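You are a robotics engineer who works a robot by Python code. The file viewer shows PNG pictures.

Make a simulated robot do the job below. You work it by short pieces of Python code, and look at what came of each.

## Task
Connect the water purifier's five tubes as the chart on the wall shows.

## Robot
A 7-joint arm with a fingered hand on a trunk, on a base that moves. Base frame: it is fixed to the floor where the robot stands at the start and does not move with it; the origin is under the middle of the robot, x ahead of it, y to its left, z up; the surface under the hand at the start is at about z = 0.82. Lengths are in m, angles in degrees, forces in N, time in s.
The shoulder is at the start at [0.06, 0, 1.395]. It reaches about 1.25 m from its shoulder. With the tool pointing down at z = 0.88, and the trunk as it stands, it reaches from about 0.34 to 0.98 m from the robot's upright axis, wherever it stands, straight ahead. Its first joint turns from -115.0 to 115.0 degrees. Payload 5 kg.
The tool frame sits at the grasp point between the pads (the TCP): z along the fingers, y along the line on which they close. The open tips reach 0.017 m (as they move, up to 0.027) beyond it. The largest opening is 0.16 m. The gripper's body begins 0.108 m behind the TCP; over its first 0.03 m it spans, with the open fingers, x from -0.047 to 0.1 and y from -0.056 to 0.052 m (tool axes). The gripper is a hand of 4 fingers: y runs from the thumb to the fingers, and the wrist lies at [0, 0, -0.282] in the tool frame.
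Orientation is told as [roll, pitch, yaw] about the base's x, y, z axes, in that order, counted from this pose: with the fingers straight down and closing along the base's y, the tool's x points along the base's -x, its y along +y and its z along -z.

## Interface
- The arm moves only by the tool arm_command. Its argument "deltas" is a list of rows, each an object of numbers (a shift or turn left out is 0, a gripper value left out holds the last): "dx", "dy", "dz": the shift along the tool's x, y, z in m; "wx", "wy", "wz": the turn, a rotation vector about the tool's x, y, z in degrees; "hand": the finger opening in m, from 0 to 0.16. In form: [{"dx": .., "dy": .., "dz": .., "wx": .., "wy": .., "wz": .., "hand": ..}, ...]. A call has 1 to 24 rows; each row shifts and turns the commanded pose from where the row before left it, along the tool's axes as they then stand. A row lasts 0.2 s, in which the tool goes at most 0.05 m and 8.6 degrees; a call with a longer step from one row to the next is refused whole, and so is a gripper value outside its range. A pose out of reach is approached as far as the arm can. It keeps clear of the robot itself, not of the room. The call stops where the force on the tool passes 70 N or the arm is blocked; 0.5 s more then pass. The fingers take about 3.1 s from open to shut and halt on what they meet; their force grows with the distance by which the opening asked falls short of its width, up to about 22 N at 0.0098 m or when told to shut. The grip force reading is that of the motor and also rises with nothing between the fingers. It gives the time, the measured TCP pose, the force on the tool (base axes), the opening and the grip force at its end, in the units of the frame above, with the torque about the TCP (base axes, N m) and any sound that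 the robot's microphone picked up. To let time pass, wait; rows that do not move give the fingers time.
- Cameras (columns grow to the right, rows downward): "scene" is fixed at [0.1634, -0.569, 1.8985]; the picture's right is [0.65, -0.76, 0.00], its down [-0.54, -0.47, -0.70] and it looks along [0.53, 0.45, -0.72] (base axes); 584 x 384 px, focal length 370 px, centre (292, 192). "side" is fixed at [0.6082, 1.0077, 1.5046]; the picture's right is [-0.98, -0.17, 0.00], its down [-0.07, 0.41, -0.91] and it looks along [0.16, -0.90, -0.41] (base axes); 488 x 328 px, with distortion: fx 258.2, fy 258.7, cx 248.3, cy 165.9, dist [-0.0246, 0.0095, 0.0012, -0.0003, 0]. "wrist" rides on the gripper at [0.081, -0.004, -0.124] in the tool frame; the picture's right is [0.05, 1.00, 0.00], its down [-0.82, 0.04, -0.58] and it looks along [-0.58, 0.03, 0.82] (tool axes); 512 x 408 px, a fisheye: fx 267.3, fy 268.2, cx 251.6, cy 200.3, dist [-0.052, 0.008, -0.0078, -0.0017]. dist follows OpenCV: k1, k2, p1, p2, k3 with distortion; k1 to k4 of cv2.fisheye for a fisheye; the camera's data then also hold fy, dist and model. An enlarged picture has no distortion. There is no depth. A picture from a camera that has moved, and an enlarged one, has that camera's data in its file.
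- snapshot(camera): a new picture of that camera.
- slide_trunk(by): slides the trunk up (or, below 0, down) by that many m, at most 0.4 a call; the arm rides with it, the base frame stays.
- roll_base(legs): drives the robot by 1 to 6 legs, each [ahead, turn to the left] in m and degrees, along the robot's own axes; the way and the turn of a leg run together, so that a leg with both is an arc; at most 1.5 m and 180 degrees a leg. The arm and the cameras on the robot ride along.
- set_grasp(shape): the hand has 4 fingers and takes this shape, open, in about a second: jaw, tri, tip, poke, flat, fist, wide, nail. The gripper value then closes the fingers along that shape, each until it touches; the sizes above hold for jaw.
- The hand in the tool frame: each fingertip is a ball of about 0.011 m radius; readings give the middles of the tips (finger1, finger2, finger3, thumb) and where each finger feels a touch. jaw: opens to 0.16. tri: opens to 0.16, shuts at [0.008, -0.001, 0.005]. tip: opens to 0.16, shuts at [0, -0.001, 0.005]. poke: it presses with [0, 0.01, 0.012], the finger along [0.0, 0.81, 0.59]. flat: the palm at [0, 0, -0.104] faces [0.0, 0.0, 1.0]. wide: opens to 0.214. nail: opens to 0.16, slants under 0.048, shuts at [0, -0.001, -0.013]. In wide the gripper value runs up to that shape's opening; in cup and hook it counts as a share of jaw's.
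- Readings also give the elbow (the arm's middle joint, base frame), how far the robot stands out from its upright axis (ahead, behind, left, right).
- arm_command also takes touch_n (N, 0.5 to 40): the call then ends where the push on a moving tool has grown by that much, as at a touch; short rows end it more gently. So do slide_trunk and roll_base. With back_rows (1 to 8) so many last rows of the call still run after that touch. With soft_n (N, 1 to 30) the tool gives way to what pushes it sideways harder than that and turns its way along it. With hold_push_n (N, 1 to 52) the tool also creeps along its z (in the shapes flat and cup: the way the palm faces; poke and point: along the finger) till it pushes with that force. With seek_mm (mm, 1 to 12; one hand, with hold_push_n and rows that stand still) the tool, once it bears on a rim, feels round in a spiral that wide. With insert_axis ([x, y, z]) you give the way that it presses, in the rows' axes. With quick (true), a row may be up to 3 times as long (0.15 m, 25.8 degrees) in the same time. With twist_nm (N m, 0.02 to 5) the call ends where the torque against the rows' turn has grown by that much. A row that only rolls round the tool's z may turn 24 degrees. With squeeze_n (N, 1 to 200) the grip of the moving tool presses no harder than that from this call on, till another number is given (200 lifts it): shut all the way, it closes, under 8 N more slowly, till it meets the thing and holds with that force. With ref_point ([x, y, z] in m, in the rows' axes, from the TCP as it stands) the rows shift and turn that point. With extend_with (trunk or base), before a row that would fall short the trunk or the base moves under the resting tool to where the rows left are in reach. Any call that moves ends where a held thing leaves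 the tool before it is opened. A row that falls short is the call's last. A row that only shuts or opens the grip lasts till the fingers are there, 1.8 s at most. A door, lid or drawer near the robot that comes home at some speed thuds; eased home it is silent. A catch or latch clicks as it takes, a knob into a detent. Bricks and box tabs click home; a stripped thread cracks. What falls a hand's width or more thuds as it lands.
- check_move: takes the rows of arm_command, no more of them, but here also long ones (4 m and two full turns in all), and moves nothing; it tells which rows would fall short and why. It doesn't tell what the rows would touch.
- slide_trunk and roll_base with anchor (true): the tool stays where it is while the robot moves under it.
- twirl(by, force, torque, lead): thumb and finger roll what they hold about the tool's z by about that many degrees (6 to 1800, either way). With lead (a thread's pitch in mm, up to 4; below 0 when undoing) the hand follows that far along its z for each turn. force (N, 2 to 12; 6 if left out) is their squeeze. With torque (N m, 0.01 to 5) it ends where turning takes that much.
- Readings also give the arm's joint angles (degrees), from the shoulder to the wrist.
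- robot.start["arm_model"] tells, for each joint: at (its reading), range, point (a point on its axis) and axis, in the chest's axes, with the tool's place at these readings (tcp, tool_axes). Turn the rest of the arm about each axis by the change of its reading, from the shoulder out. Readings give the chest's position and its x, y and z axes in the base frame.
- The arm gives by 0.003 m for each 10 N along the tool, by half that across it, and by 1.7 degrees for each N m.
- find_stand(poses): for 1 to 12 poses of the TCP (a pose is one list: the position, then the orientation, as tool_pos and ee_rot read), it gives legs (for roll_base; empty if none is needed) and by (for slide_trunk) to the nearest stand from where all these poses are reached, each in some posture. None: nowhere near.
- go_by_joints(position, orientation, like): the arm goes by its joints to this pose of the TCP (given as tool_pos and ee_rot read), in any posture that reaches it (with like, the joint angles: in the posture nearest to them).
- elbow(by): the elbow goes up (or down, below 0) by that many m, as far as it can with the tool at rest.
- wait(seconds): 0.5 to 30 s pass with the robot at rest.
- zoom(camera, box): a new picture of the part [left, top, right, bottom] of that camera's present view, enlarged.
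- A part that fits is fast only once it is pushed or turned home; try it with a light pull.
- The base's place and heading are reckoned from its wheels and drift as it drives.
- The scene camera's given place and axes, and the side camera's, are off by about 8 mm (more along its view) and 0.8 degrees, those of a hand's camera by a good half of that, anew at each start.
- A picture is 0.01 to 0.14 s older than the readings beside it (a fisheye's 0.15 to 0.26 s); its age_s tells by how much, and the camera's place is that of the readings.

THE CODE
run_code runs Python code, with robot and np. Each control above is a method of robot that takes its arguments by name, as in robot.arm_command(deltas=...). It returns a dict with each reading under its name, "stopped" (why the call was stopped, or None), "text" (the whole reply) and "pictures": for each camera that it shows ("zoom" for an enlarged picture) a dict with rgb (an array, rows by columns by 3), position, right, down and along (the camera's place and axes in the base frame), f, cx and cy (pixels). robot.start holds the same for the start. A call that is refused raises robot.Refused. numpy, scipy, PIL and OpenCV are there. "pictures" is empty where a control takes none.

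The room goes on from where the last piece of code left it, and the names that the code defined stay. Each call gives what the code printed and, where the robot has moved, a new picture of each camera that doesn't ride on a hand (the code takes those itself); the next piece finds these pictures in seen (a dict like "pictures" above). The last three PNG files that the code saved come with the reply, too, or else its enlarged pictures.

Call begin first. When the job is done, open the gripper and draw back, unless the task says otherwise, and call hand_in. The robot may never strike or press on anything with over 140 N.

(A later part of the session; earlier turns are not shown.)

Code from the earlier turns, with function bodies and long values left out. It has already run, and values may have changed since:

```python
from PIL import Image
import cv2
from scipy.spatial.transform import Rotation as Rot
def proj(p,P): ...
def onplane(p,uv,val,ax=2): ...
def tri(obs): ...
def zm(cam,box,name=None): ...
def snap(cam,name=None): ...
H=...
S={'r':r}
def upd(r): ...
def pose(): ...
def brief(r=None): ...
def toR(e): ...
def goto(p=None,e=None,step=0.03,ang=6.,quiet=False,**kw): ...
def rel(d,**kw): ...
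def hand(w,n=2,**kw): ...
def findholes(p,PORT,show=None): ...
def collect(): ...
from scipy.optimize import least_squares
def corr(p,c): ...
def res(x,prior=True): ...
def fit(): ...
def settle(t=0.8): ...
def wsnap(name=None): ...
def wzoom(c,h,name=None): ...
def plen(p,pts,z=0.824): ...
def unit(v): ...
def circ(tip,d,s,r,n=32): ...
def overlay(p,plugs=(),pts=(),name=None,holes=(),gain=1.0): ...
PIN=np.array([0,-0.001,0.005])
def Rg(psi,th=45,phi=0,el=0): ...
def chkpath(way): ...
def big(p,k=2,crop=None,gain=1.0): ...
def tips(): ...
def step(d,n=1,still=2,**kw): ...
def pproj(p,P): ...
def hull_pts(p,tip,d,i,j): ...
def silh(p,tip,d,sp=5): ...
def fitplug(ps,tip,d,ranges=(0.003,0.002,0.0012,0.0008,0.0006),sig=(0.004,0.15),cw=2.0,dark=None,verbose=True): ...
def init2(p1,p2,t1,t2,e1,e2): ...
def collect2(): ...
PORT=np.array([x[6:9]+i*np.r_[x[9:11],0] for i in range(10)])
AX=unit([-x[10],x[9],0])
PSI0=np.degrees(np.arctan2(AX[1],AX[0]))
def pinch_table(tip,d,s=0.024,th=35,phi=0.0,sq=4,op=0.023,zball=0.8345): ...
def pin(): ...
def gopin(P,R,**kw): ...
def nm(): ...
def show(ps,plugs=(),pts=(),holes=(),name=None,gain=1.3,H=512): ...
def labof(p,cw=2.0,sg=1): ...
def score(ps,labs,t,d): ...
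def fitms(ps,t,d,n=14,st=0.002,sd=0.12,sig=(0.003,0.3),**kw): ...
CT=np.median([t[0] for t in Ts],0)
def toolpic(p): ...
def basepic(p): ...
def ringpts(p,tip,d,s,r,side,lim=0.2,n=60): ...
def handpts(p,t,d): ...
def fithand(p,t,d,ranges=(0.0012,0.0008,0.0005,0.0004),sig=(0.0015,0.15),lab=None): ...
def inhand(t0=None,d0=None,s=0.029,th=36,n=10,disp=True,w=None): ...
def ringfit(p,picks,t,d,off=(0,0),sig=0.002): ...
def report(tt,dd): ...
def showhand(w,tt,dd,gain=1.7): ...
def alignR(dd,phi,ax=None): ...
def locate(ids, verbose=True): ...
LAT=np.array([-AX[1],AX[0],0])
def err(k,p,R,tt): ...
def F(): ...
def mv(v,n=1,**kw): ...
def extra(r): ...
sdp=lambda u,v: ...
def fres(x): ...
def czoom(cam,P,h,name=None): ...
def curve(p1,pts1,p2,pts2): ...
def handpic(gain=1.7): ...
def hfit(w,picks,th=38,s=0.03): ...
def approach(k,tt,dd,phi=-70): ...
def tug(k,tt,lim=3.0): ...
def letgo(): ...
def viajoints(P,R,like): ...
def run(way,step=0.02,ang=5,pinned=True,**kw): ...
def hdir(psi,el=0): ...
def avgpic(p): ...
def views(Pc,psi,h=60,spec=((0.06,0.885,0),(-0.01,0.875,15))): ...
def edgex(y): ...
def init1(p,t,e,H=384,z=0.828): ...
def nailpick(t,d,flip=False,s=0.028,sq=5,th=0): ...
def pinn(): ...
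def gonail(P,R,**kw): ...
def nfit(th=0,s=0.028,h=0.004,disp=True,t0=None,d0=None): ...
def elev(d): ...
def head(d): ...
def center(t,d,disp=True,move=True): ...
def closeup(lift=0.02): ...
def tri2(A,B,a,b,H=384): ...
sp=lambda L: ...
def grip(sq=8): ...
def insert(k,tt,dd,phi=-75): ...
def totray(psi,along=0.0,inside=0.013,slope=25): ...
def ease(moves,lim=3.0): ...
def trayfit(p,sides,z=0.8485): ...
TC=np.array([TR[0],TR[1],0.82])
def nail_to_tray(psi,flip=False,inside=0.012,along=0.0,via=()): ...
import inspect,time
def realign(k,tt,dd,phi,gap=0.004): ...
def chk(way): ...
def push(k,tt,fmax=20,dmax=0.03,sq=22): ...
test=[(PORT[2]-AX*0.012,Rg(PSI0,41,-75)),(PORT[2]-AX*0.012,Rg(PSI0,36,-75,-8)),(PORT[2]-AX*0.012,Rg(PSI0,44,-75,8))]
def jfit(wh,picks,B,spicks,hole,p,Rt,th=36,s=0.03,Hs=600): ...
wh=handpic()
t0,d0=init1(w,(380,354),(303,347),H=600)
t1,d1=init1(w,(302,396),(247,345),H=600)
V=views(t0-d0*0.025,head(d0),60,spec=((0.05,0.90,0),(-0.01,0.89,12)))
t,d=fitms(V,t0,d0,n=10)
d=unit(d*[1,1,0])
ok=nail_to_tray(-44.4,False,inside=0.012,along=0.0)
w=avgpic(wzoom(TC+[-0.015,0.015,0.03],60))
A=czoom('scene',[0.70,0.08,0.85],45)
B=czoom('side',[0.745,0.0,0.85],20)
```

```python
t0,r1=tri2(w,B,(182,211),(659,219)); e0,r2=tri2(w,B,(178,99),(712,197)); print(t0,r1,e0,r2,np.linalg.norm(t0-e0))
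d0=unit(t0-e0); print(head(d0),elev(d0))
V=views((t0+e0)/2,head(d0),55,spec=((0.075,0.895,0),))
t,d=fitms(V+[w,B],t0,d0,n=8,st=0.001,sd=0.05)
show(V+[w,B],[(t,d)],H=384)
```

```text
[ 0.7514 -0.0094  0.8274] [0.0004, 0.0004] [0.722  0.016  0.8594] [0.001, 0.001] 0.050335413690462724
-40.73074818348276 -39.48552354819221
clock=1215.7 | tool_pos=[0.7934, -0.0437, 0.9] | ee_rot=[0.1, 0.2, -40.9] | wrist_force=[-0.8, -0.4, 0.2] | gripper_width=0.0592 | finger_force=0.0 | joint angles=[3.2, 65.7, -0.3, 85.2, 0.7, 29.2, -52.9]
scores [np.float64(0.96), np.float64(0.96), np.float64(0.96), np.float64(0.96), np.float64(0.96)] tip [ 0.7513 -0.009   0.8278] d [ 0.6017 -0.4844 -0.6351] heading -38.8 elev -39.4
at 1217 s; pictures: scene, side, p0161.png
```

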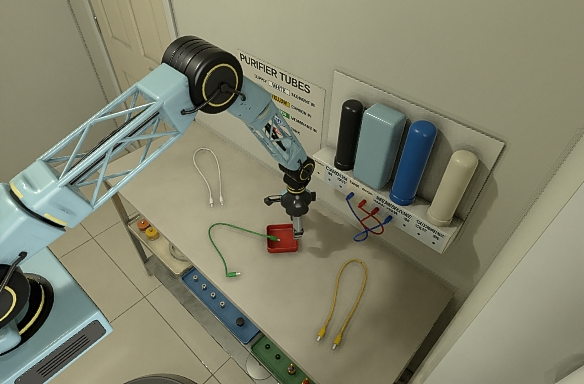

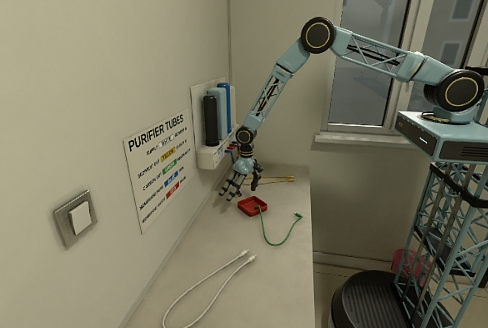

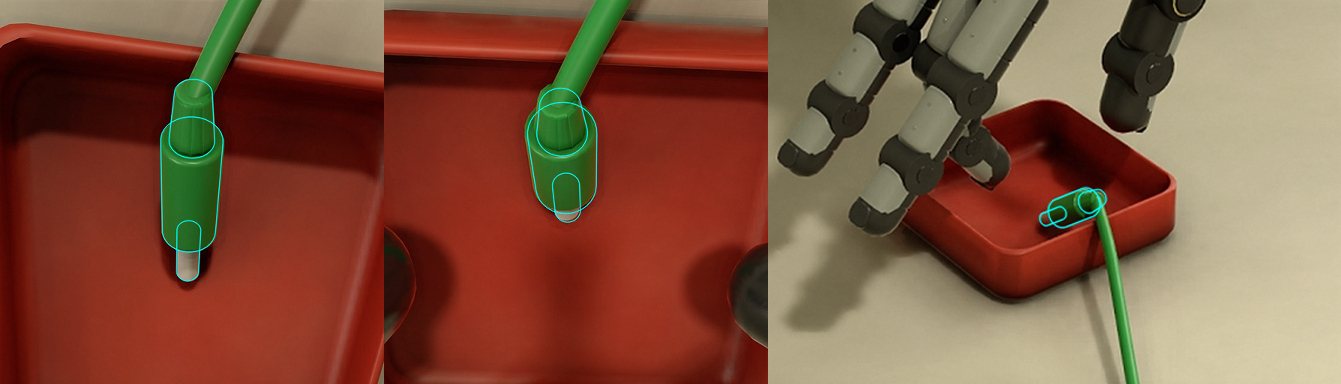

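```python
def hp_img(w,gain=1.7):
    im=np.clip(np.asarray(w['rgb'])*gain,0,255).astype(np.uint8); return cv2.resize(im[60:420,110:410],None,fx=2,fy=2,interpolation=cv2.INTER_CUBIC)
def grads(im):
    g=np.log(cv2.GaussianBlur(im.astype(np.float32),(0,0),2.0)+12)
    gx=cv2.Sobel(g,cv2.CV_32F,1,0);gy=cv2.Sobel(g,cv2.CV_32F,0,1)
    a=(gx*gx).sum(2)-(gy*gy).sum(2); b=2*(gx*gy).sum(2); m=(gx*gx+gy*gy).sum(2)+0.03
    return np.dstack([a/m,b/m]).astype(np.float32)
def trackpicks(im0,im1,picks,W=34,wid=9):
    G0,G1=grads(im0),grads(im1); out={}; sh={}
    G1p=cv2.copyMakeBorder(G1,W,W,W,W,cv2.BORDER_CONSTANT,value=0)
    for k,pts in picks.items():
        if k=='tip': continue
        m=np.zeros(im0.shape[:2],np.uint8); P=np.array(pts)
        for i,p in enumerate(P):
            cv2.circle(m,tuple(int(v) for v in p),wid+3,1,-1)
            for q in P[i+1:i+2]:
                if np.linalg.norm(p-q)<100: cv2.line(m,tuple(int(v) for v in p),tuple(int(v) for v in q),1,2*wid)
        ys,xs=np.nonzero(m); y0,y1,x0,x1=ys.min(),ys.max()+1,xs.min(),xs.max()+1
        T=(G0*m[...,None])[y0:y1,x0:x1]; sub=G1p[y0:y1+2*W,x0:x1+2*W]
        c=sum(cv2.matchTemplate(np.ascontiguousarray(sub[...,j]),np.ascontiguousarray(T[...,j]),cv2.TM_CCORR) for j in range(2))/(T**2).sum()
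        iy,ix=np.unravel_index(np.argmax(c),c.shape); s=np.array([ix-W,iy-W]); sh[k]=(s.tolist(),round(float(c.max()),2)); out[k]=[tuple(p+s) for p in P]
    return out,sh
pk1={'front':[(130,553),(165,590),(215,610),(265,614),(310,600),(348,577)],'rear':[(152,300),(175,220),(225,175),(275,154),(200,402),(260,440),(330,455),(400,440),(483,315),(472,255)],'boot':[(272,190),(290,150),(325,117),(368,112),(283,235),(315,270),(362,287),(410,283),(450,255)]}
L=lambda n:np.asarray(Image.open(n).convert('RGB'))
t_=time.time()
for n in ['p0106.png','p0109.png','p0111.png','p0113.png','p0116.png']:
    print(n,trackpicks(L('p0101.png'),L(n),pk1)[1])
print(time.time()-t_)
t_=time.time(); pk_={k:[(a/2+110,b/2+60) for a,b in v] for k,v in pk1.items()}; d_=np.array([-np.cos(.66),0,np.sin(.66)]); ringfit(wh,pk_,PIN+d_*0.028,d_); print(time.time()-t_)
c0=settle(0.5)['clock']; x=wzoom([254,184],42); c1=settle(0.5)['clock']; c2=settle(0.5)['clock']; print(c1-c0,c2-c1)
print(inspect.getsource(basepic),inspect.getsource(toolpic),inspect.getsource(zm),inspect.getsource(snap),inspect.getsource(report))
```

```text
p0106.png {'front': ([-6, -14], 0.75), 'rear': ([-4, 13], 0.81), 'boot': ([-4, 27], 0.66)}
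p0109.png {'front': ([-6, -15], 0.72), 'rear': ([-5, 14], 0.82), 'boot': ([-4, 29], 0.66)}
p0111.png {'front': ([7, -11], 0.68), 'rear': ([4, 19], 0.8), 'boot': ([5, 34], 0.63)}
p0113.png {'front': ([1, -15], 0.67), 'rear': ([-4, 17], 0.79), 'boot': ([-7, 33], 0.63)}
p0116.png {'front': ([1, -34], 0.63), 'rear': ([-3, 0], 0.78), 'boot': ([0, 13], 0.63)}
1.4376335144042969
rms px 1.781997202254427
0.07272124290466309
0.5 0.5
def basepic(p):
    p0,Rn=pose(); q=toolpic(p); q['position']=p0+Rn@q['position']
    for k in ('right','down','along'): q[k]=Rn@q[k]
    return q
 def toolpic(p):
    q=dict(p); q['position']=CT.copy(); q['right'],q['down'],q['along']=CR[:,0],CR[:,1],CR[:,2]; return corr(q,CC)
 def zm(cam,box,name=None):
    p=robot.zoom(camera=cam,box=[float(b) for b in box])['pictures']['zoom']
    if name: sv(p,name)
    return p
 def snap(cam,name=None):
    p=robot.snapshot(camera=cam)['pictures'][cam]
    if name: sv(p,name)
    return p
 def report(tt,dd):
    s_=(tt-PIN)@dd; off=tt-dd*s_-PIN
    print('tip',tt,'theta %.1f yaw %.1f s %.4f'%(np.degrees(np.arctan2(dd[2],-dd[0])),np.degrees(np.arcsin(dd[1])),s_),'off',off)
at 1218 s; pictures: scene, side, 1660_zoom.png
```

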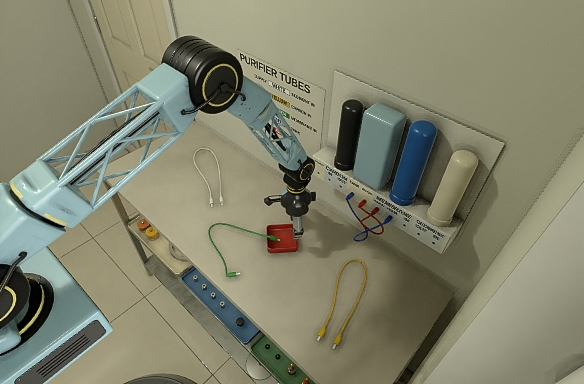

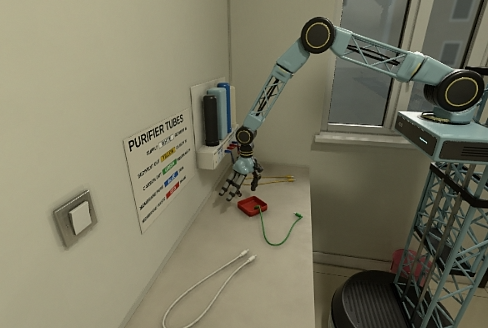

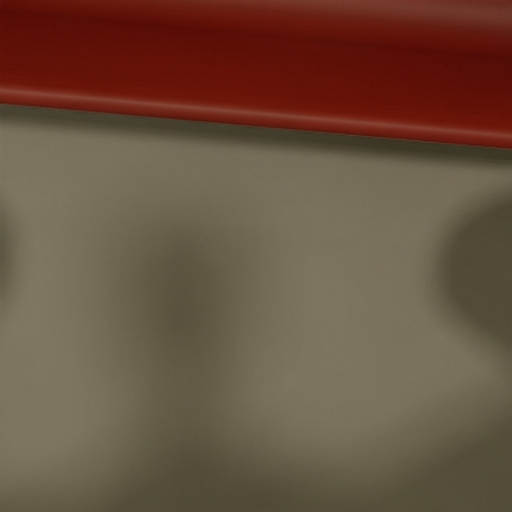

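```python
def rfit(w,picks,t=None,d=None,th=38):
    pk={k:[(a/2+110,b/2+60) for a,b in v] for k,v in picks.items()}
    if t is None: d=np.array([-np.cos(np.radians(th)),0,np.sin(np.radians(th))]); t=PIN+d*0.027
    tt,dd=ringfit(w,pk,t,d); tt=tt+unit(tt-dd*0.025-CT)*0.0018; report(tt,dd); return tt,dd
def loc2(ids):
    p0,Rn=pose(); ob=[]; full=basepic(WFULL)
    for i in ids:
        if not 0<=i<10 or len(ob)>=2: continue
        u=proj(full,PORT[i])
        if not(50<u[0]<460 and 36<u[1]<370): continue
        z=zm('wrist',[u[0]-35,u[1]-35,u[0]+35,u[1]+35]); h=findholes(basepic(z),PORT[i:i+1])
        if 0 in h: ob.append((i,h[0][0],toolpic(z)))
    def f(x):
        R=Rot.from_rotvec(x[3:]).as_matrix()@Rn; p=p0+x[:3]
        return np.r_[np.concatenate([(pproj(z,R.T@(PORT[i]-p))-uv)/1.0 for i,uv,z in ob]+[np.zeros(0)]),x[:3]/0.0008,x[3:]/0.003]
    x=least_squares(f,np.zeros(6),x_scale=0.001,loss='soft_l1').x
    print('holes',[o[0] for o in ob],'corr mm',np.round(x[:3]*1000,1))
    return p0+x[:3],Rot.from_rotvec(x[3:]).as_matrix()@Rn,len(ob)
WFULL=snap('wrist')
def retrack():
    w=toolpic(wzoom([254,184],42)); im=hp_img(w); pk,sh=trackpicks(H['im'],im,H['pk'],W=40); print(sh,'t',S['r']['clock'])
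    H['last']=w; ok=min(v[1] for v in sh.values())>0.4
    if ok: H['tt'],H['dd']=rfit(w,pk,H['tt'],H['dd'])
    return ok
def lineup(k,ids,phi=-75,gap=0.003):
    tt,dd=H['tt'],H['dd']; R=alignR(dd,phi)
    r=goto(PORT[k]-AX*(gap+0.004)-R@tt,R,step=0.008,ang=3.5,quiet=True)
    if r['stopped']: return False
    r=mv([0.004,0,0],n=1,still=3)
    if r['stopped'] or np.linalg.norm(F())>3: brief(); return False
    for it in range(2):
        if not retrack(): print('track lost'); return False
        tt,dd=H['tt'],H['dd']; p,Rt,n=loc2(ids); e=err(k,p,Rt,tt); ae=np.degrees([(Rt@dd)@LAT,(Rt@dd)[2]])
        print('tip err mm',np.round(e*1000,1),'axis err',np.round(ae,1),np.round(F(),1)); S['depth']=e[0]
        if np.hypot(e[1],e[2])<0.0005 and np.hypot(*ae)<4: return True
        if np.hypot(*ae)>4:
            R=alignR(dd,phi); p0,Rn=pose(); r=goto(PORT[k]-AX*gap-R@tt-(p-p0),R,step=0.004,ang=3,quiet=True); r=step([0,0,0],still=2); S['depth']=-gap
        else:
            r=mv([0,-e[1],-e[2]],still=2)
            if np.hypot(e[1],e[2])<0.0012: return not r['stopped']
        if r['stopped']: return False
    return True
def regrip(k,back):
    hand(0.024,1); f=F(); mv([-back,0,0],n=2,still=2); hand(0.0,2,squeeze_n=4); r=hand(0.0,1,squeeze_n=22)
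    H['tt']=H['tt']+pose()[1].T@AX*back; S['depth']=err(k,*pose(),H['tt'])[0]; print('regrip',r['gripper_width'],np.round(F(),1),'depth',S['depth'])
def autoinsert(k,wh,pk,ids,phi=-75,th=38):
    H['im']=hp_img(wh); H['pk']=pk; H['tt'],H['dd']=rfit(wh,pk,th=th)
    return finish(k,ids,phi)
def finish(k,ids,phi=-75,line=True):
    if line and not lineup(k,ids,phi): return False
    s=(H['tt']-PIN)@H['dd']; two=s<0.0305
    for off in [(0,0),(0.001,0),(-0.001,0.001),(0,-0.002),(-0.001,0.001)]:
        if off!=(0,0): mv([0,off[0],off[1]],still=1)
        ok=push(k,H['tt'],fmax=8 if two else 20,dmax=0.0095 if two else 0.03,sq=12 if two else 22)
        if ok is not None: break
    else: return False
    if two and not ok:
        dep=err(k,*pose(),H['tt'])[0]
        if dep<0.005: print('too shallow'); return False
        mv([0.0004*min(F()[0],0),0,0],still=1); regrip(k,0.034-s); ok=push(k,H['tt'])
    if ok: tug(k,H['tt']); letgo()
    return ok
H={}
G=t-d*0.028; R=Rg(head(d),41,0,elev(d)); hand(0.026,2)
run([(G+[0,0,0.03],R)],step=0.01)
gopin(G,R,step=0.004,touch_n=3,quiet=True); brief()
tt,dd=center(t,d)
p0,Rn=pose(); tt,dd=center(p0+Rn@tt,Rn@dd,move=False); p0,Rn=pose(); brief()
print('s from the multi-view fit',(t-pin())@d)
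way=[(pin()+[0,0,0.05],Rg(-38,41,0,-30)),(np.array([0.80,-0.075,0.98]),Rg(-15,41,-55,-8)),(PORT[2]-AX*0.046,Rg(PSI0,41,-75))]
chk(way+test)
show([czoom('side',pin(),12)],[(p0+Rn@tt,Rn@dd)],[pin()],H=384)
```

```text
clock=1222.2 | tool_pos=[0.7339, 0.0047, 0.8804] | ee_rot=[-0.2, -1.6, -38.5] | wrist_force=[0.1, -0.1, 0.3] | gripper_width=0.0272 | finger_force=0.0 | joint angles=[-2.0, 63.8, -1.3, 95.7, 0.0, 19.4, -50.1]
clock=1224.3 | tool_pos=[0.7367, 0.0072, 0.8493] | ee_rot=[0.1, -1.7, -39.1] | wrist_force=[-1.4, -0.4, -0.1] | gripper_width=0.0272 | finger_force=0.0 | joint angles=[-1.7, 67.1, -1.0, 93.7, 0.1, 17.9, -49.7]
scores [np.float64(0.97), np.float64(0.97), np.float64(0.97), np.float64(0.97), np.float64(0.97)] tip [-0.018  -0.0037  0.019 ] d [-0.7507  0.0019  0.6606] heading 179.9 elev 41.3
tip [-0.0198 -0.0036  0.0218] theta 41.3 yaw 0.1 s 0.0259 off [-0.0003 -0.0027 -0.0003]
scores [np.float64(0.99), np.float64(0.99), np.float64(0.99), np.float64(0.98), np.float64(0.98)] tip [-0.0174 -0.0003  0.0205] d [-0.753   0.0029  0.658 ] heading 179.8 elev 41.1
tip [-0.0184 -0.0002  0.0221] theta 41.1 yaw 0.2 s 0.0251 off [0.0005 0.0007 0.0005]
clock=1226.6 | tool_pos=[0.7351, 0.0039, 0.8513] | ee_rot=[0.1, -1.7, -39.1] | wrist_force=[0.3, -1.2, -0.2] | mean force=[0.06, 0.27, 0.25] | gripper_width=0.0272 | finger_force=0.1 | joint angles=[-1.4, 66.9, -0.9, 94.0, 0.0, 17.7, -49.9]
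s from the multi-view fit 0.027679269299636843
9 every row is in reach
fingertips at the last pose, as now bent (base frame): [[0.899, -0.096, 0.917], [0.92, -0.118, 1.02], [0.941, -0.058, 0.934], [0.912, -0.129, 1.068]]
at 1227 s; pictures: scene, side, p0162.png, p0163.png, p0164.png
```

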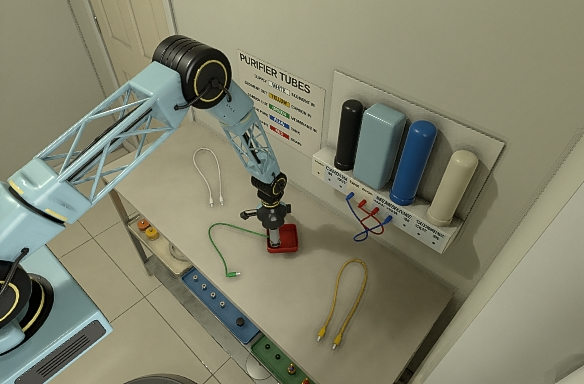

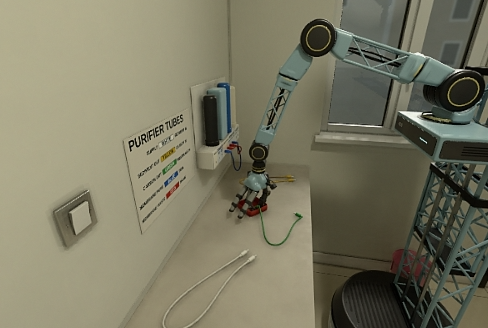

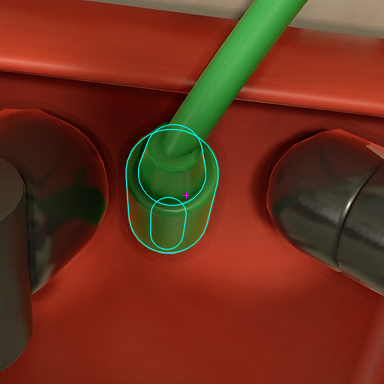

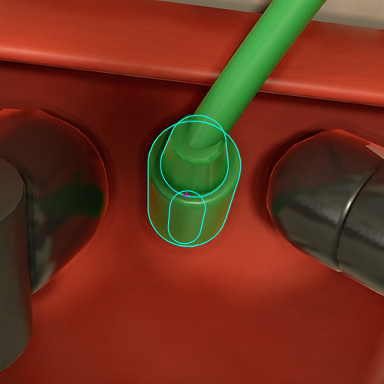

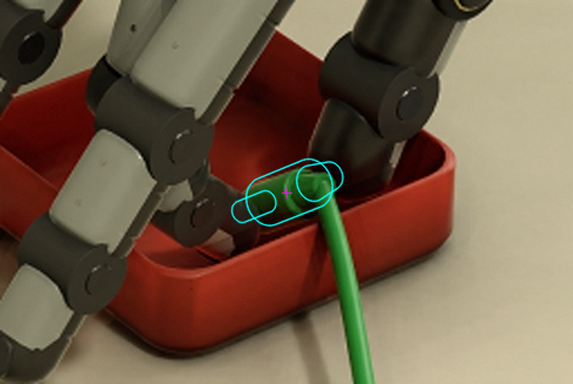

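```python
def center2(t,d,goal=-0.0009,sgoal=None,n=4):
    for i in range(n):
        settle(0.5); p0,Rn=pose(); w=toolpic(wzoom([254,184],55))
        tt,dd=fitms([w],Rn.T@(t-p0),Rn.T@d,n=6,st=0.0012,sd=0.04,sig=(0.0015,0.15))
        s0=(Rn.T@(t-p0)-PIN)@dd; v=unit(tt-dd*0.03-CT); sraw=(tt-PIN)@dd
        tt=tt+v*((0.5*(s0+sraw+0.003)-sraw)/(v@dd))          # mean of the multi-view place and the (short-reading) single view
        s_=(tt-PIN)@dd; off=tt-dd*s_-PIN; nn=unit(np.cross(dd,[0,1,0])); nn*=np.sign(nn[2]); o=off@nn
        print('s %.4f across %.2f mm, y %.2f mm'%(s_,o*1000,off[1]*1000))
        ds=0 if sgoal is None else s_-sgoal
        if (abs(o-goal)<0.00035 and abs(off[1]-0.0005)<0.0012 and abs(ds)<0.0012) or i==n-1: break
        step(Rn@(nn*(o-goal)*0.8+np.array([0,off[1]-0.0005,0])*0.8+dd*ds*0.8),n=1,still=1)
    show([w],[(tt,dd)],[PIN],H=384); return tt,dd
tt,dd=center2(t,d,goal=-0.0004,sgoal=0.0282); brief()
```

```text
scores [np.float64(0.99), np.float64(0.99), np.float64(0.98), np.float64(0.98), np.float64(0.98)] tip [-0.0174 -0.0003  0.0205] d [-0.7526  0.0025  0.6584] heading 179.8 elev 41.2
s 0.0270 across 1.31 mm, y 0.73 mm
scores [np.float64(0.99), np.float64(0.99), np.float64(0.99), np.float64(0.99), np.float64(0.99)] tip [-0.0185 -0.0007  0.02  ] d [-0.7502  0.0026  0.6612] heading 179.8 elev 41.4
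s 0.0274 across 0.07 mm, y 0.39 mm
scores [np.float64(0.99), np.float64(0.99), np.float64(0.99), np.float64(0.99), np.float64(0.99)] tip [-0.0199  0.      0.0201] d [-0.7533  0.0021  0.6577] heading 179.8 elev 41.1
s 0.0284 across -0.69 mm, y 1.08 mm
clock=1229.1 | tool_pos=[0.7327, 0.0053, 0.8499] | ee_rot=[0.1, -1.7, -39.1] | wrist_force=[0.5, 0.1, 0.1] | mean force=[0.13, -0.1, 0.04] | gripper_width=0.0272 | finger_force=0.0 | joint angles=[-1.5, 66.8, -1.0, 94.3, 0.0, 17.4, -49.8]
at 1229 s; pictures: scene, side, p0165.png
```

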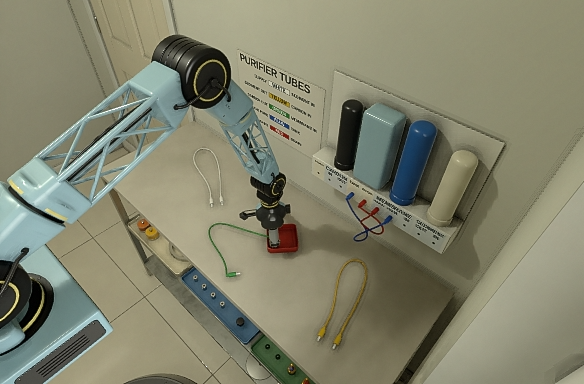

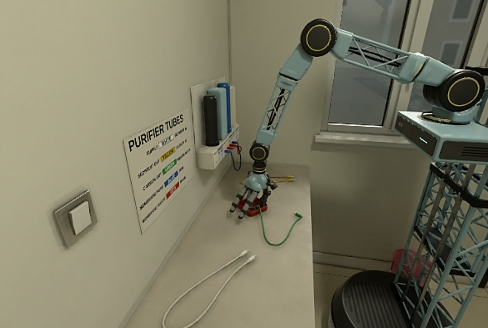

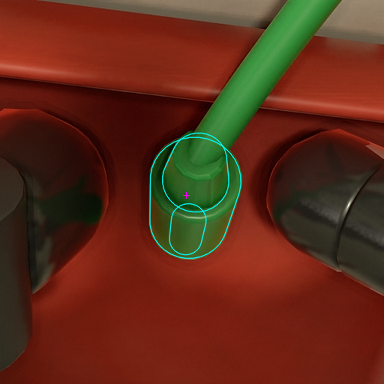

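```python
way[0]=(pin()+[0,0,0.05],way[0][1])
if grip(8):
    w0=toolpic(wzoom([254,184],42))
    run(way,step=0.024,ang=7)
    settle(0.5)
    Image.fromarray(hp_img(w0)).save(nm()); wh=handpic()
```

```text
grip 1231.5 0.0103 8.0 [None, [0.0001, 0.0076, 0.0057], None, [0.0001, -0.0066, 0.0041]]
clock=1238.0 | tool_pos=[0.8786, -0.1163, 1.0458] | ee_rot=[-78.6, -9.8, 38.5] | wrist_force=[-0.1, -0.2, -0.1] | gripper_width=0.0103 | finger_force=7.9 | joint angles=[-54.4, 102.2, -66.7, 95.1, -56.3, 10.7, -7.4]
    touch [None, [0.0004, 0.008, 0.0063], None, [-0.0003, -0.0071, 0.004]]
at 1239 s; pictures: scene, side, p0166.png, p0167.png
```

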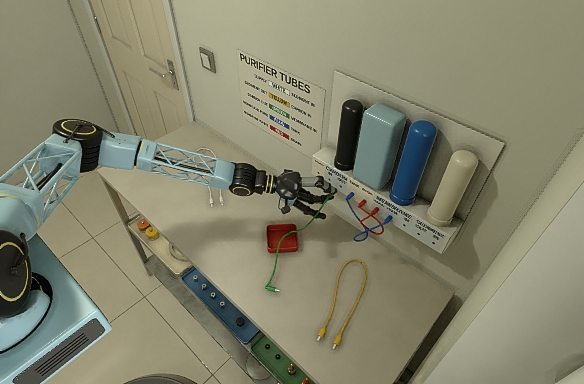

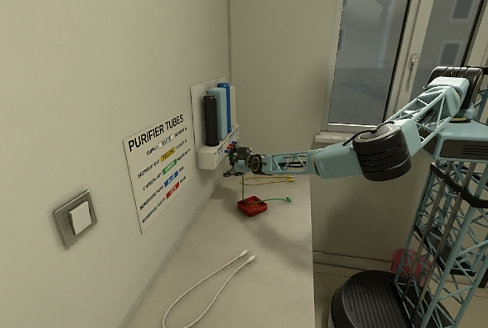

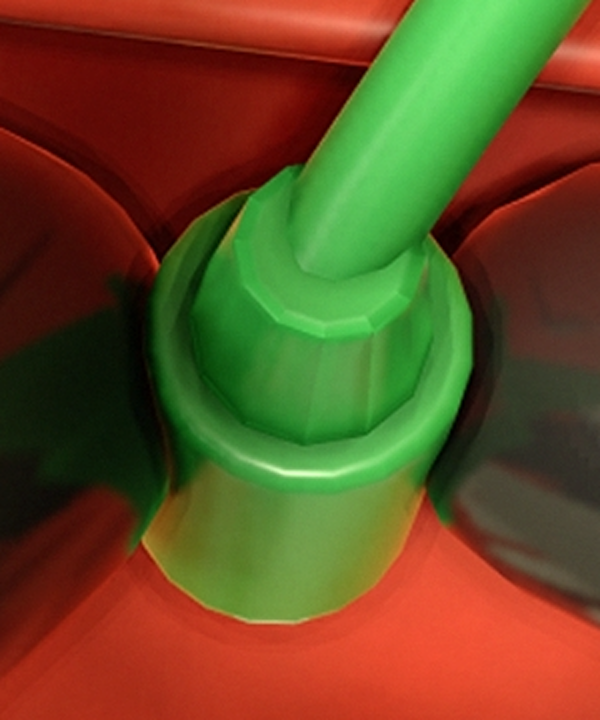

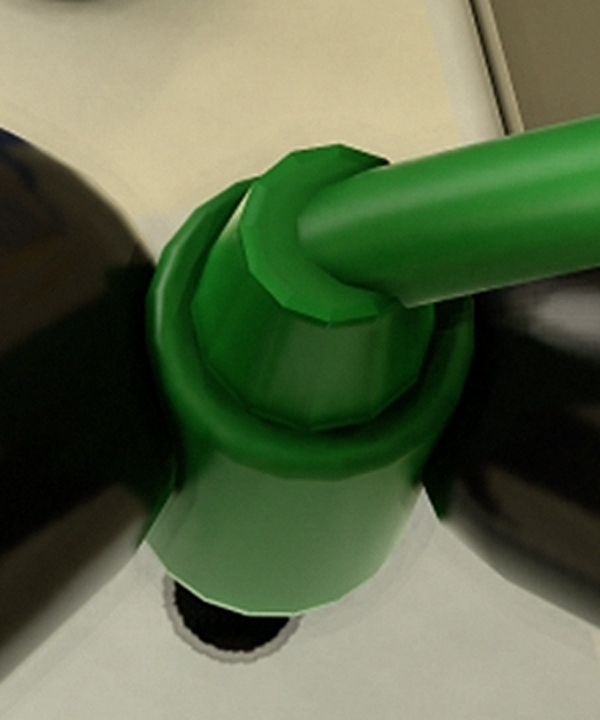

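```python
pk={'front':[(147,541),(168,575),(205,600),(250,613),(297,614),(340,599),(376,572)],'rear':[(240,182),(196,211),(162,255),(147,310),(155,370),(205,438),(255,470),(320,480),(385,468),(440,430),(466,378),(473,322)],'boot':[(386,158),(340,145),(293,152),(255,180),(238,222),(247,268),(282,306),(328,323),(375,316)]}
ok=autoinsert(2,wh,pk,[1,0],-75); print(ok); brief()
show([H['last'],czoom('side',PORT[2]-AX*0.015,12),czoom('scene',PORT[2]-AX*0.03,30)],H=384)
```

```text
rms px 1.3923557226457033
tip [-0.0226 -0.001   0.0235] theta 38.9 yaw -2.2 s 0.0291 off [0.0001 0.0011 0.0002]
{'front': ([-1, 0], 0.8), 'rear': ([1, -1], 0.93), 'boot': ([2, -2], 0.85)} t 1244.5
rms px 1.3998695684619162
tip [-0.0227 -0.0011  0.0235] theta 38.8 yaw -2.4 s 0.0292 off [0.0001 0.0011 0.0002]
holes [1, 0] corr mm [-0.7  0.  -1.2]
tip err mm [-2.6 -0.1 -1. ] axis err [ 0.5 -0.1] [-0.1 -0.  -0.3]
cmd -0.6 depth -0.7 [ 0.7  0.1 -0.2] 
cmd 1.4 depth 0.7 [ 0.5  0.2 -0.5] 
cmd 3.4 depth 2.6 [-0.5  0.4  0. ] 
cmd 5.4 depth 4.3 [-2.5 -0.1  0. ] 
cmd 7.4 depth 6.5 [-3.2  0.2  0.5] 
cmd 9.4 depth 7.9 [-3.4  0.5  0.7] 
cmd 11.4 depth 10.7 [-6.8  0.6  0. ] 
eased [0.7 0.7 0.2]
regrip 0.0113 [ 0.2  0.1 -0.1] depth 0.009161465831097526
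cmd 11.2 depth 9.6 [-3.6 -0.5  0.4] 
cmd 13.2 depth 9.9 [-6.6  0.6  0.1] 
cmd 15.2 depth 9.7 [-10.1   0.5   0.8] 
cmd 16.2 depth 10.1 [-11.1   0.9   0.2] 
cmd 17.2 depth 10.9 [-12.    0.7   0.6] 
cmd 18.2 depth 13.9 [-11.1   0.3   0.7] 
cmd 19.2 depth 13.9 [-10.2   0.7   0.7] ['heard: snap']
cmd 20.2 depth 15.5 [-10.4  -0.    0.4] 
cmd 21.2 depth 15.7 [-12.6   0.8   0.9] 
cmd 22.2 depth 15.7 [-12.8   0.7   0.2] 
cmd 23.2 depth 15.9 [-16.4   1.    0. ] 
tug: depth before 15.9, under pull 15.2 [4.3 0.1 2.8] []
relaxed [-2.2  0.3  1.6]
True
clock=1276.6 | tool_pos=[0.8689, -0.0966, 1.0546] | ee_rot=[-76.5, -7.5, 36.5] | wrist_force=[0.7, 0.3, 0.8] | gripper_width=0.0307 | finger_force=0.1 | joint angles=[-53.9, 95.3, -61.9, 95.8, -56.9, 15.2, -14.2]
at 1277 s; pictures: scene, side, p0168.png
```

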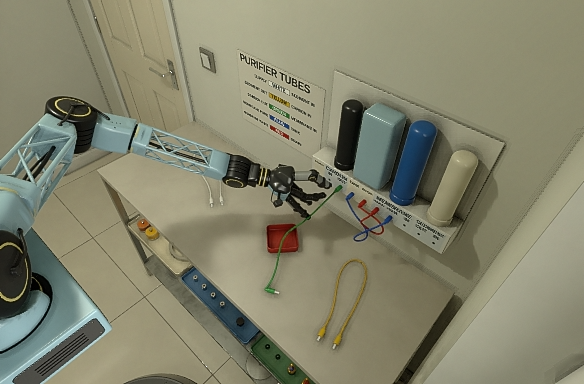

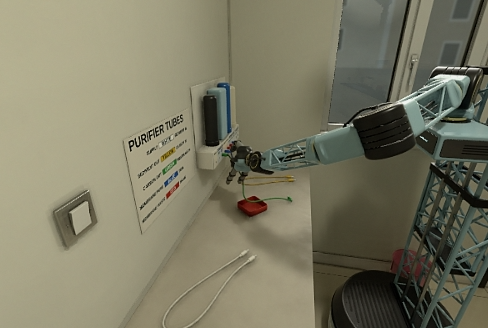

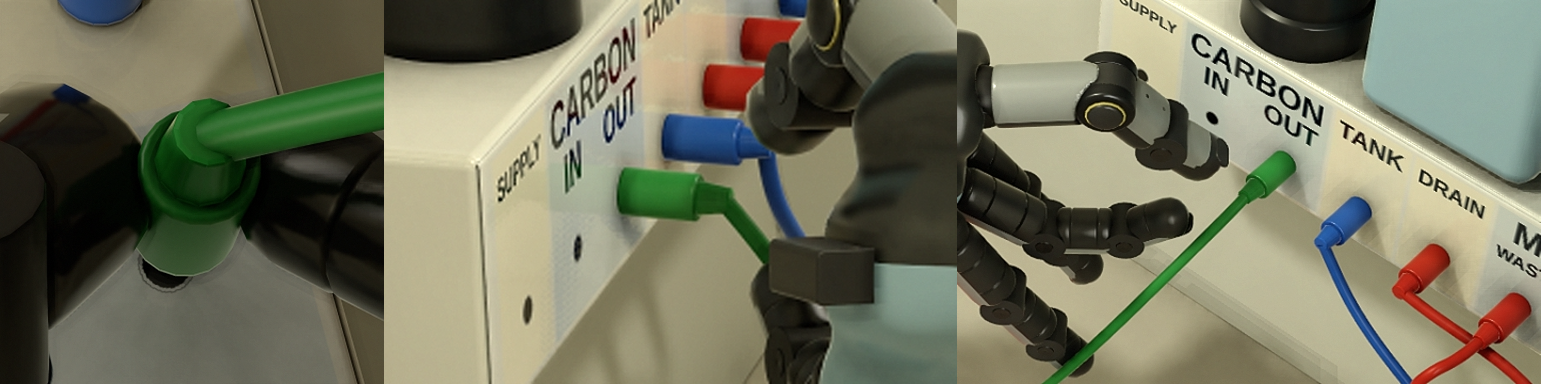

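```python
ease([[-0.01,0.05,0.0],[-0.04,0.05,0.02]])
run([(np.array([0.72,0.06,1.06]),Rg(-20,15,-30))],step=0.02); settle(0.5)
A=czoom('scene',[0.74,-0.08,0.88],60); B=czoom('side',[0.74,-0.08,0.9],40); show([A,B],H=500)
```

```text
[ 0.863 -0.049  1.053] [ 0.  -0.2 -0.2] None
[0.821 0.    1.073] [-0.2  0.6 -0.2] None
clock=1286.4 | tool_pos=[0.719, 0.0612, 1.062] | ee_rot=[-31.2, -13.2, -12.2] | wrist_force=[0.3, 0.4, -0.4] | gripper_width=0.0306 | finger_force=0.0 | joint angles=[-36.9, 53.4, -24.7, 100.9, -21.7, 37.8, -35.5]
at 1287 s; pictures: scene, side, p0169.png, p0170.png
```

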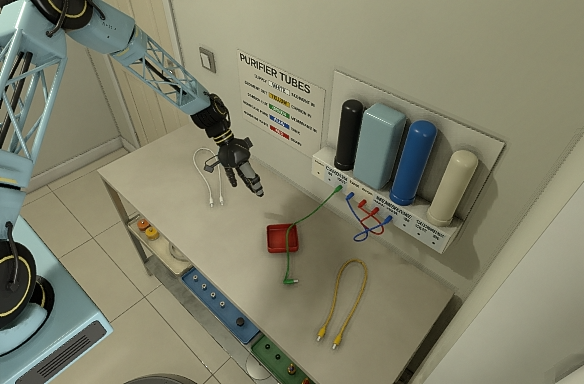

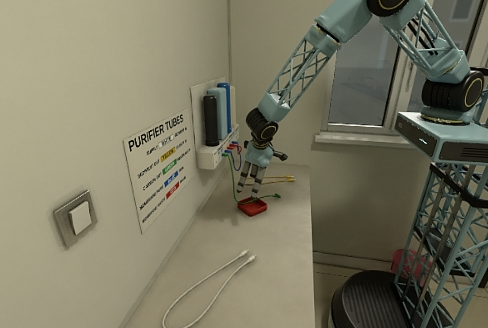

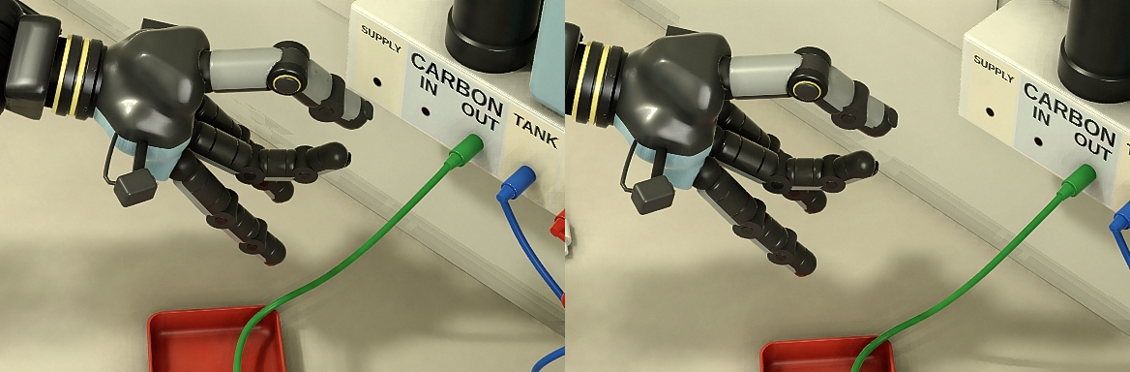

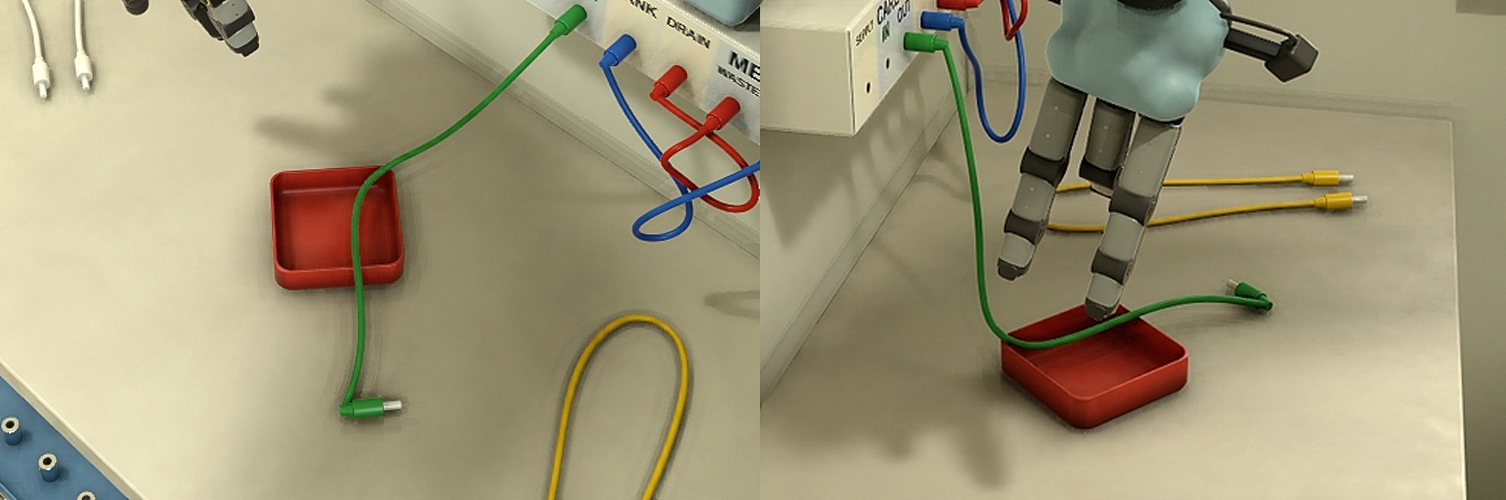

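```python
t0,r1=tri2(A,B,(400,405),(1229,285),H=500); e0,r2=tri2(A,B,(343,409),(1271,303),H=500); print(t0,r1,e0,r2,np.linalg.norm(t0-e0))
d0=unit(t0-e0); print(head(d0),elev(d0))
run([(np.array([0.66,-0.05,1.0]),Rg(-45,0,0))],step=0.02)
V=views((t0+e0)/2,head(d0),85,spec=((0.05,0.915,0),(-0.01,0.905,10)))
t,d=fitms(V,t0,d0,n=8)
show(V,[(t,d)],H=500); print(S['r']['elbow'])
```

```text
[ 0.6675 -0.1656  0.8267] [0.0006, 0.0006] [ 0.632  -0.1358  0.8309] [0.0003, 0.0003] 0.04650754447324969
-39.994549181156046 -5.259819773291482
clock=1289.2 | tool_pos=[0.6619, -0.0453, 1.0054] | ee_rot=[-0.1, 0.0, -45.0] | wrist_force=[0.2, 0.3, -0.2] | gripper_width=0.0306 | finger_force=0.0 | joint angles=[4.5, 47.4, 0.1, 111.4, -0.3, 21.3, -49.1]
clock=1292.5 | tool_pos=[0.6914, -0.1849, 0.9171] | ee_rot=[0.3, 0.2, -40.3] | wrist_force=[-1.3, 0.7, 0.6] | gripper_width=0.0306 | finger_force=0.1 | joint angles=[18.8, 59.2, 3.0, 99.7, -6.0, 21.4, -61.4]
clock=1294.9 | tool_pos=[0.6401, -0.1431, 0.9108] | ee_rot=[0.1, -10.0, -39.5] | wrist_force=[-0.6, 0.0, 0.2] | gripper_width=0.0306 | finger_force=0.0 | joint angles=[6.4, 56.4, -6.0, 114.9, -5.2, 0.1, -54.6]
scores [np.float64(0.92), np.float64(0.92), np.float64(0.92), np.float64(0.92), np.float64(0.92)] tip [ 0.669  -0.1669  0.8272] d [ 0.7421 -0.666  -0.0759] heading -41.9 elev -4.4
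[0.4964, -0.0529, 1.6331]
at 1296 s; pictures: scene, side, p0171.png
```

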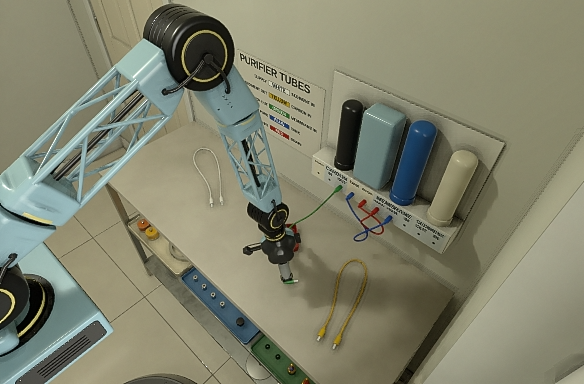

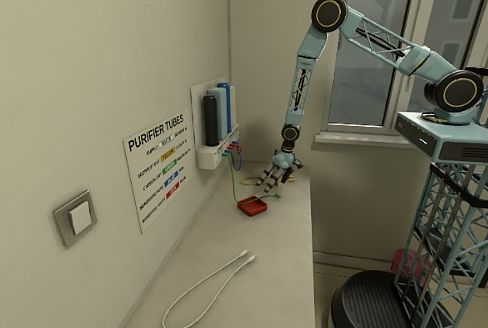

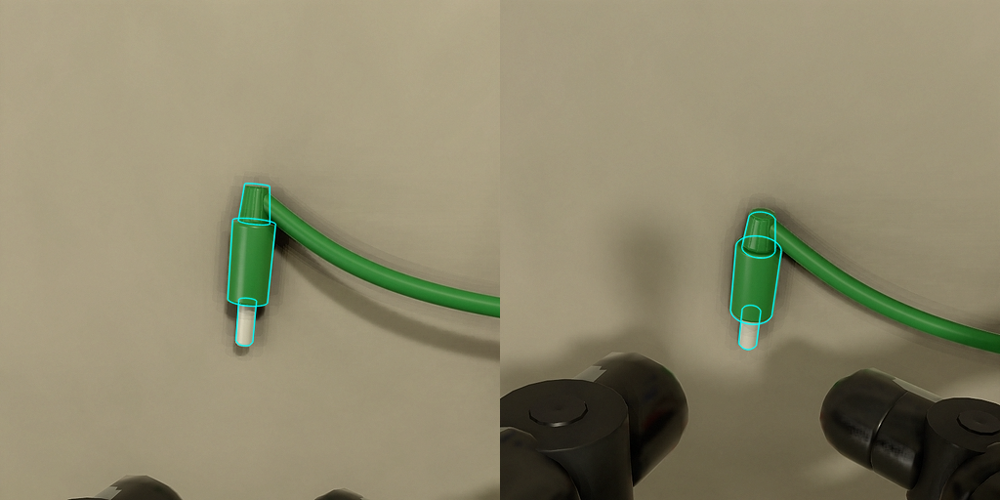

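```python
def cmask(p,col):
    im=np.asarray(p['rgb']).astype(float); r,g,b=im[...,0],im[...,1],im[...,2]
    m={'green':(g>r*1.35)&(g>b*1.3),'yellow':(r>b*2.2)&(g>b*1.7)&(r>60)&(g>r*0.6)}[col]
    return cv2.GaussianBlur(cv2.distanceTransform(m.astype(np.uint8),cv2.DIST_L2,5),(0,0),1.0)
def tube3d(p,uv,others,col,zs=np.arange(0.822,0.875,0.0005)):
    Ds=[cmask(o,col) for o in others]; best=None
    for z_ in zs:
        P=onplane(p,uv,z_); sc=0
        for o,D in zip(others,Ds):
            u=pproj(o,P); rad=0.0032*o['f']/np.linalg.norm(P-o['position'])
            if 0<=u[0]<D.shape[1]-1 and 0<=u[1]<D.shape[0]-1: sc+=cv2.getRectSubPix(D,(1,1),(float(u[0]),float(u[1])))[0,0]/rad
        if best is None or sc>best[0]: best=(sc,P)
    return best[1],best[0]
run([(np.array([0.655,-0.14,0.91]),Rg(-100,0,0)),(np.array([0.66,-0.13,0.905]),Rg(-150,0,0))],step=0.02); settle()
Pc=np.array([0.68,-0.115,0.84])
w=avgpic(wzoom(Pc,95)); B=czoom('side',Pc,16); A=czoom('scene',Pc,22)
k5=V[0]['rgb'].shape[0]/500; TP=[]
for uv in [(290,221),(320,246),(360,269),(400,285),(450,299),(495,307)]:
    P,sc=tube3d(V[0],np.array(uv)*k5,[w,B,A],'green'); TP.append(P); print(np.round(P,4),round(sc,2),round(np.linalg.norm(P-(t-d*0.047)),3))
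show([w,B,A],[(t,d)],TP,H=384)
```

```text
clock=1301.2 | tool_pos=[0.6636, -0.1317, 0.9095] | ee_rot=[0.0, -0.2, -150.2] | wrist_force=[-0.2, -0.3, -0.7] | gripper_width=0.0306 | finger_force=0.1 | joint angles=[-1.8, 60.1, -17.4, 105.7, 44.8, 21.5, 10.3]
[ 0.6464 -0.1316  0.837 ] 3.99 0.014
[ 0.6571 -0.1281  0.8435] 3.16 0.027
[ 0.6713 -0.1209  0.839 ] 1.91 0.041
[ 0.6825 -0.1131  0.843 ] 1.97 0.055
[ 0.695  -0.1026  0.847 ] 2.05 0.071
[ 0.7052 -0.0924  0.8495] 1.97 0.085
at 1302 s; pictures: scene, side, p0172.png
```

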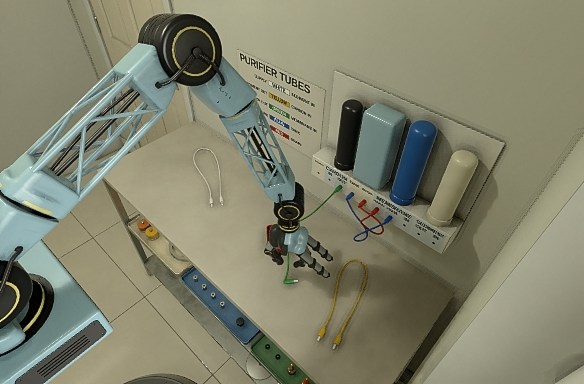

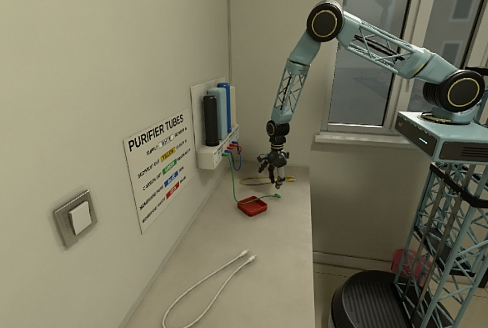

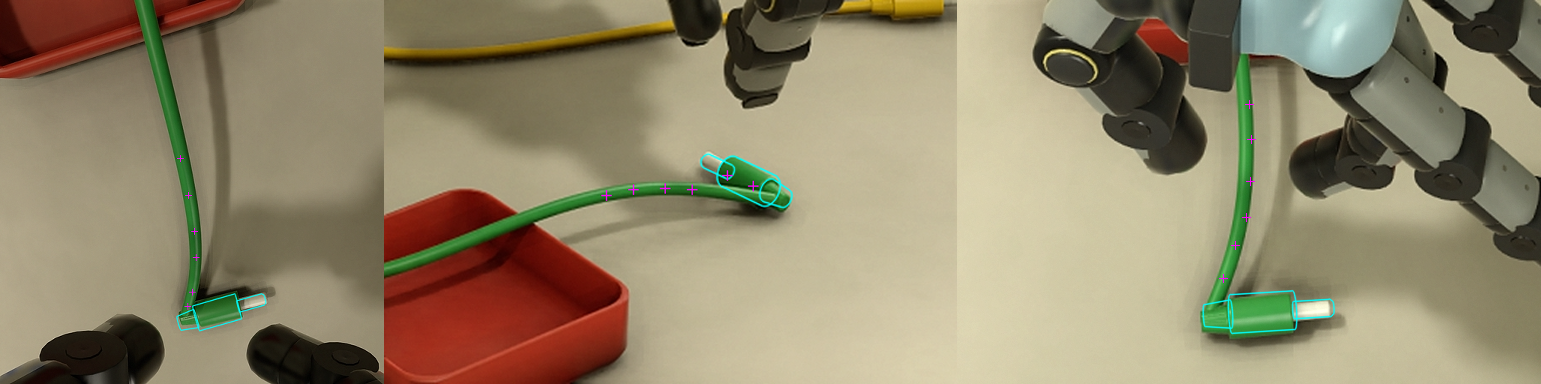

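```python
Pg=np.array([0.675,-0.1187,0.840]); Rt_=Rg(-147,0,0,-8)
upd(robot.set_grasp(shape='nail')); hand(0.022,2)
gonail(Pg+[0,0,0.03],Rt_,step=0.012,quiet=True); gonail(Pg+[0,0,0.0075],Rt_,step=0.005,touch_n=3,quiet=True); settle(0.5)
w1=avgpic(wzoom(Pg,50))
hand(0.0,2,squeeze_n=4); brief(); print(S['r']['fingertips'])
w2=wzoom([252,195],60)
rel([0.01,0.01,0.04],step=0.008,quiet=True); settle(0.8); brief()
show([w1,w2,wzoom([252,215],80)],pts=[],H=384); show([czoom('side',pinn(),22),czoom('scene',pinn(),30)],H=384)
```

```text
clock=1311.8 | tool_pos=[0.6773, -0.1193, 0.8351] | ee_rot=[-0.1, 8.4, -146.7] | wrist_force=[-0.6, -0.6, 0.3] | mean force=[-0.19, 0.27, 0.06] | gripper_width=0.0 | finger_force=3.7 | joint angles=[14.7, 66.0, 1.1, 103.5, 47.1, 7.1, -4.2]
[[0.0297, 0.1162, -0.0078], [-0.0002, 0.0095, -0.0105], [-0.0304, 0.1202, -0.0114], [-0.0001, -0.0141, -0.013]]
clock=1314.4 | tool_pos=[0.6879, -0.1087, 0.8756] | ee_rot=[-0.1, 8.4, -146.7] | wrist_force=[0.7, 0.3, 0.9] | mean force=[-0.1, 0.1, -0.07] | gripper_width=0.0 | finger_force=3.9 | joint angles=[10.9, 61.9, -2.0, 104.9, 47.0, 10.6, -1.2]
at 1314 s; pictures: scene, side, p0173.png, p0174.png
```

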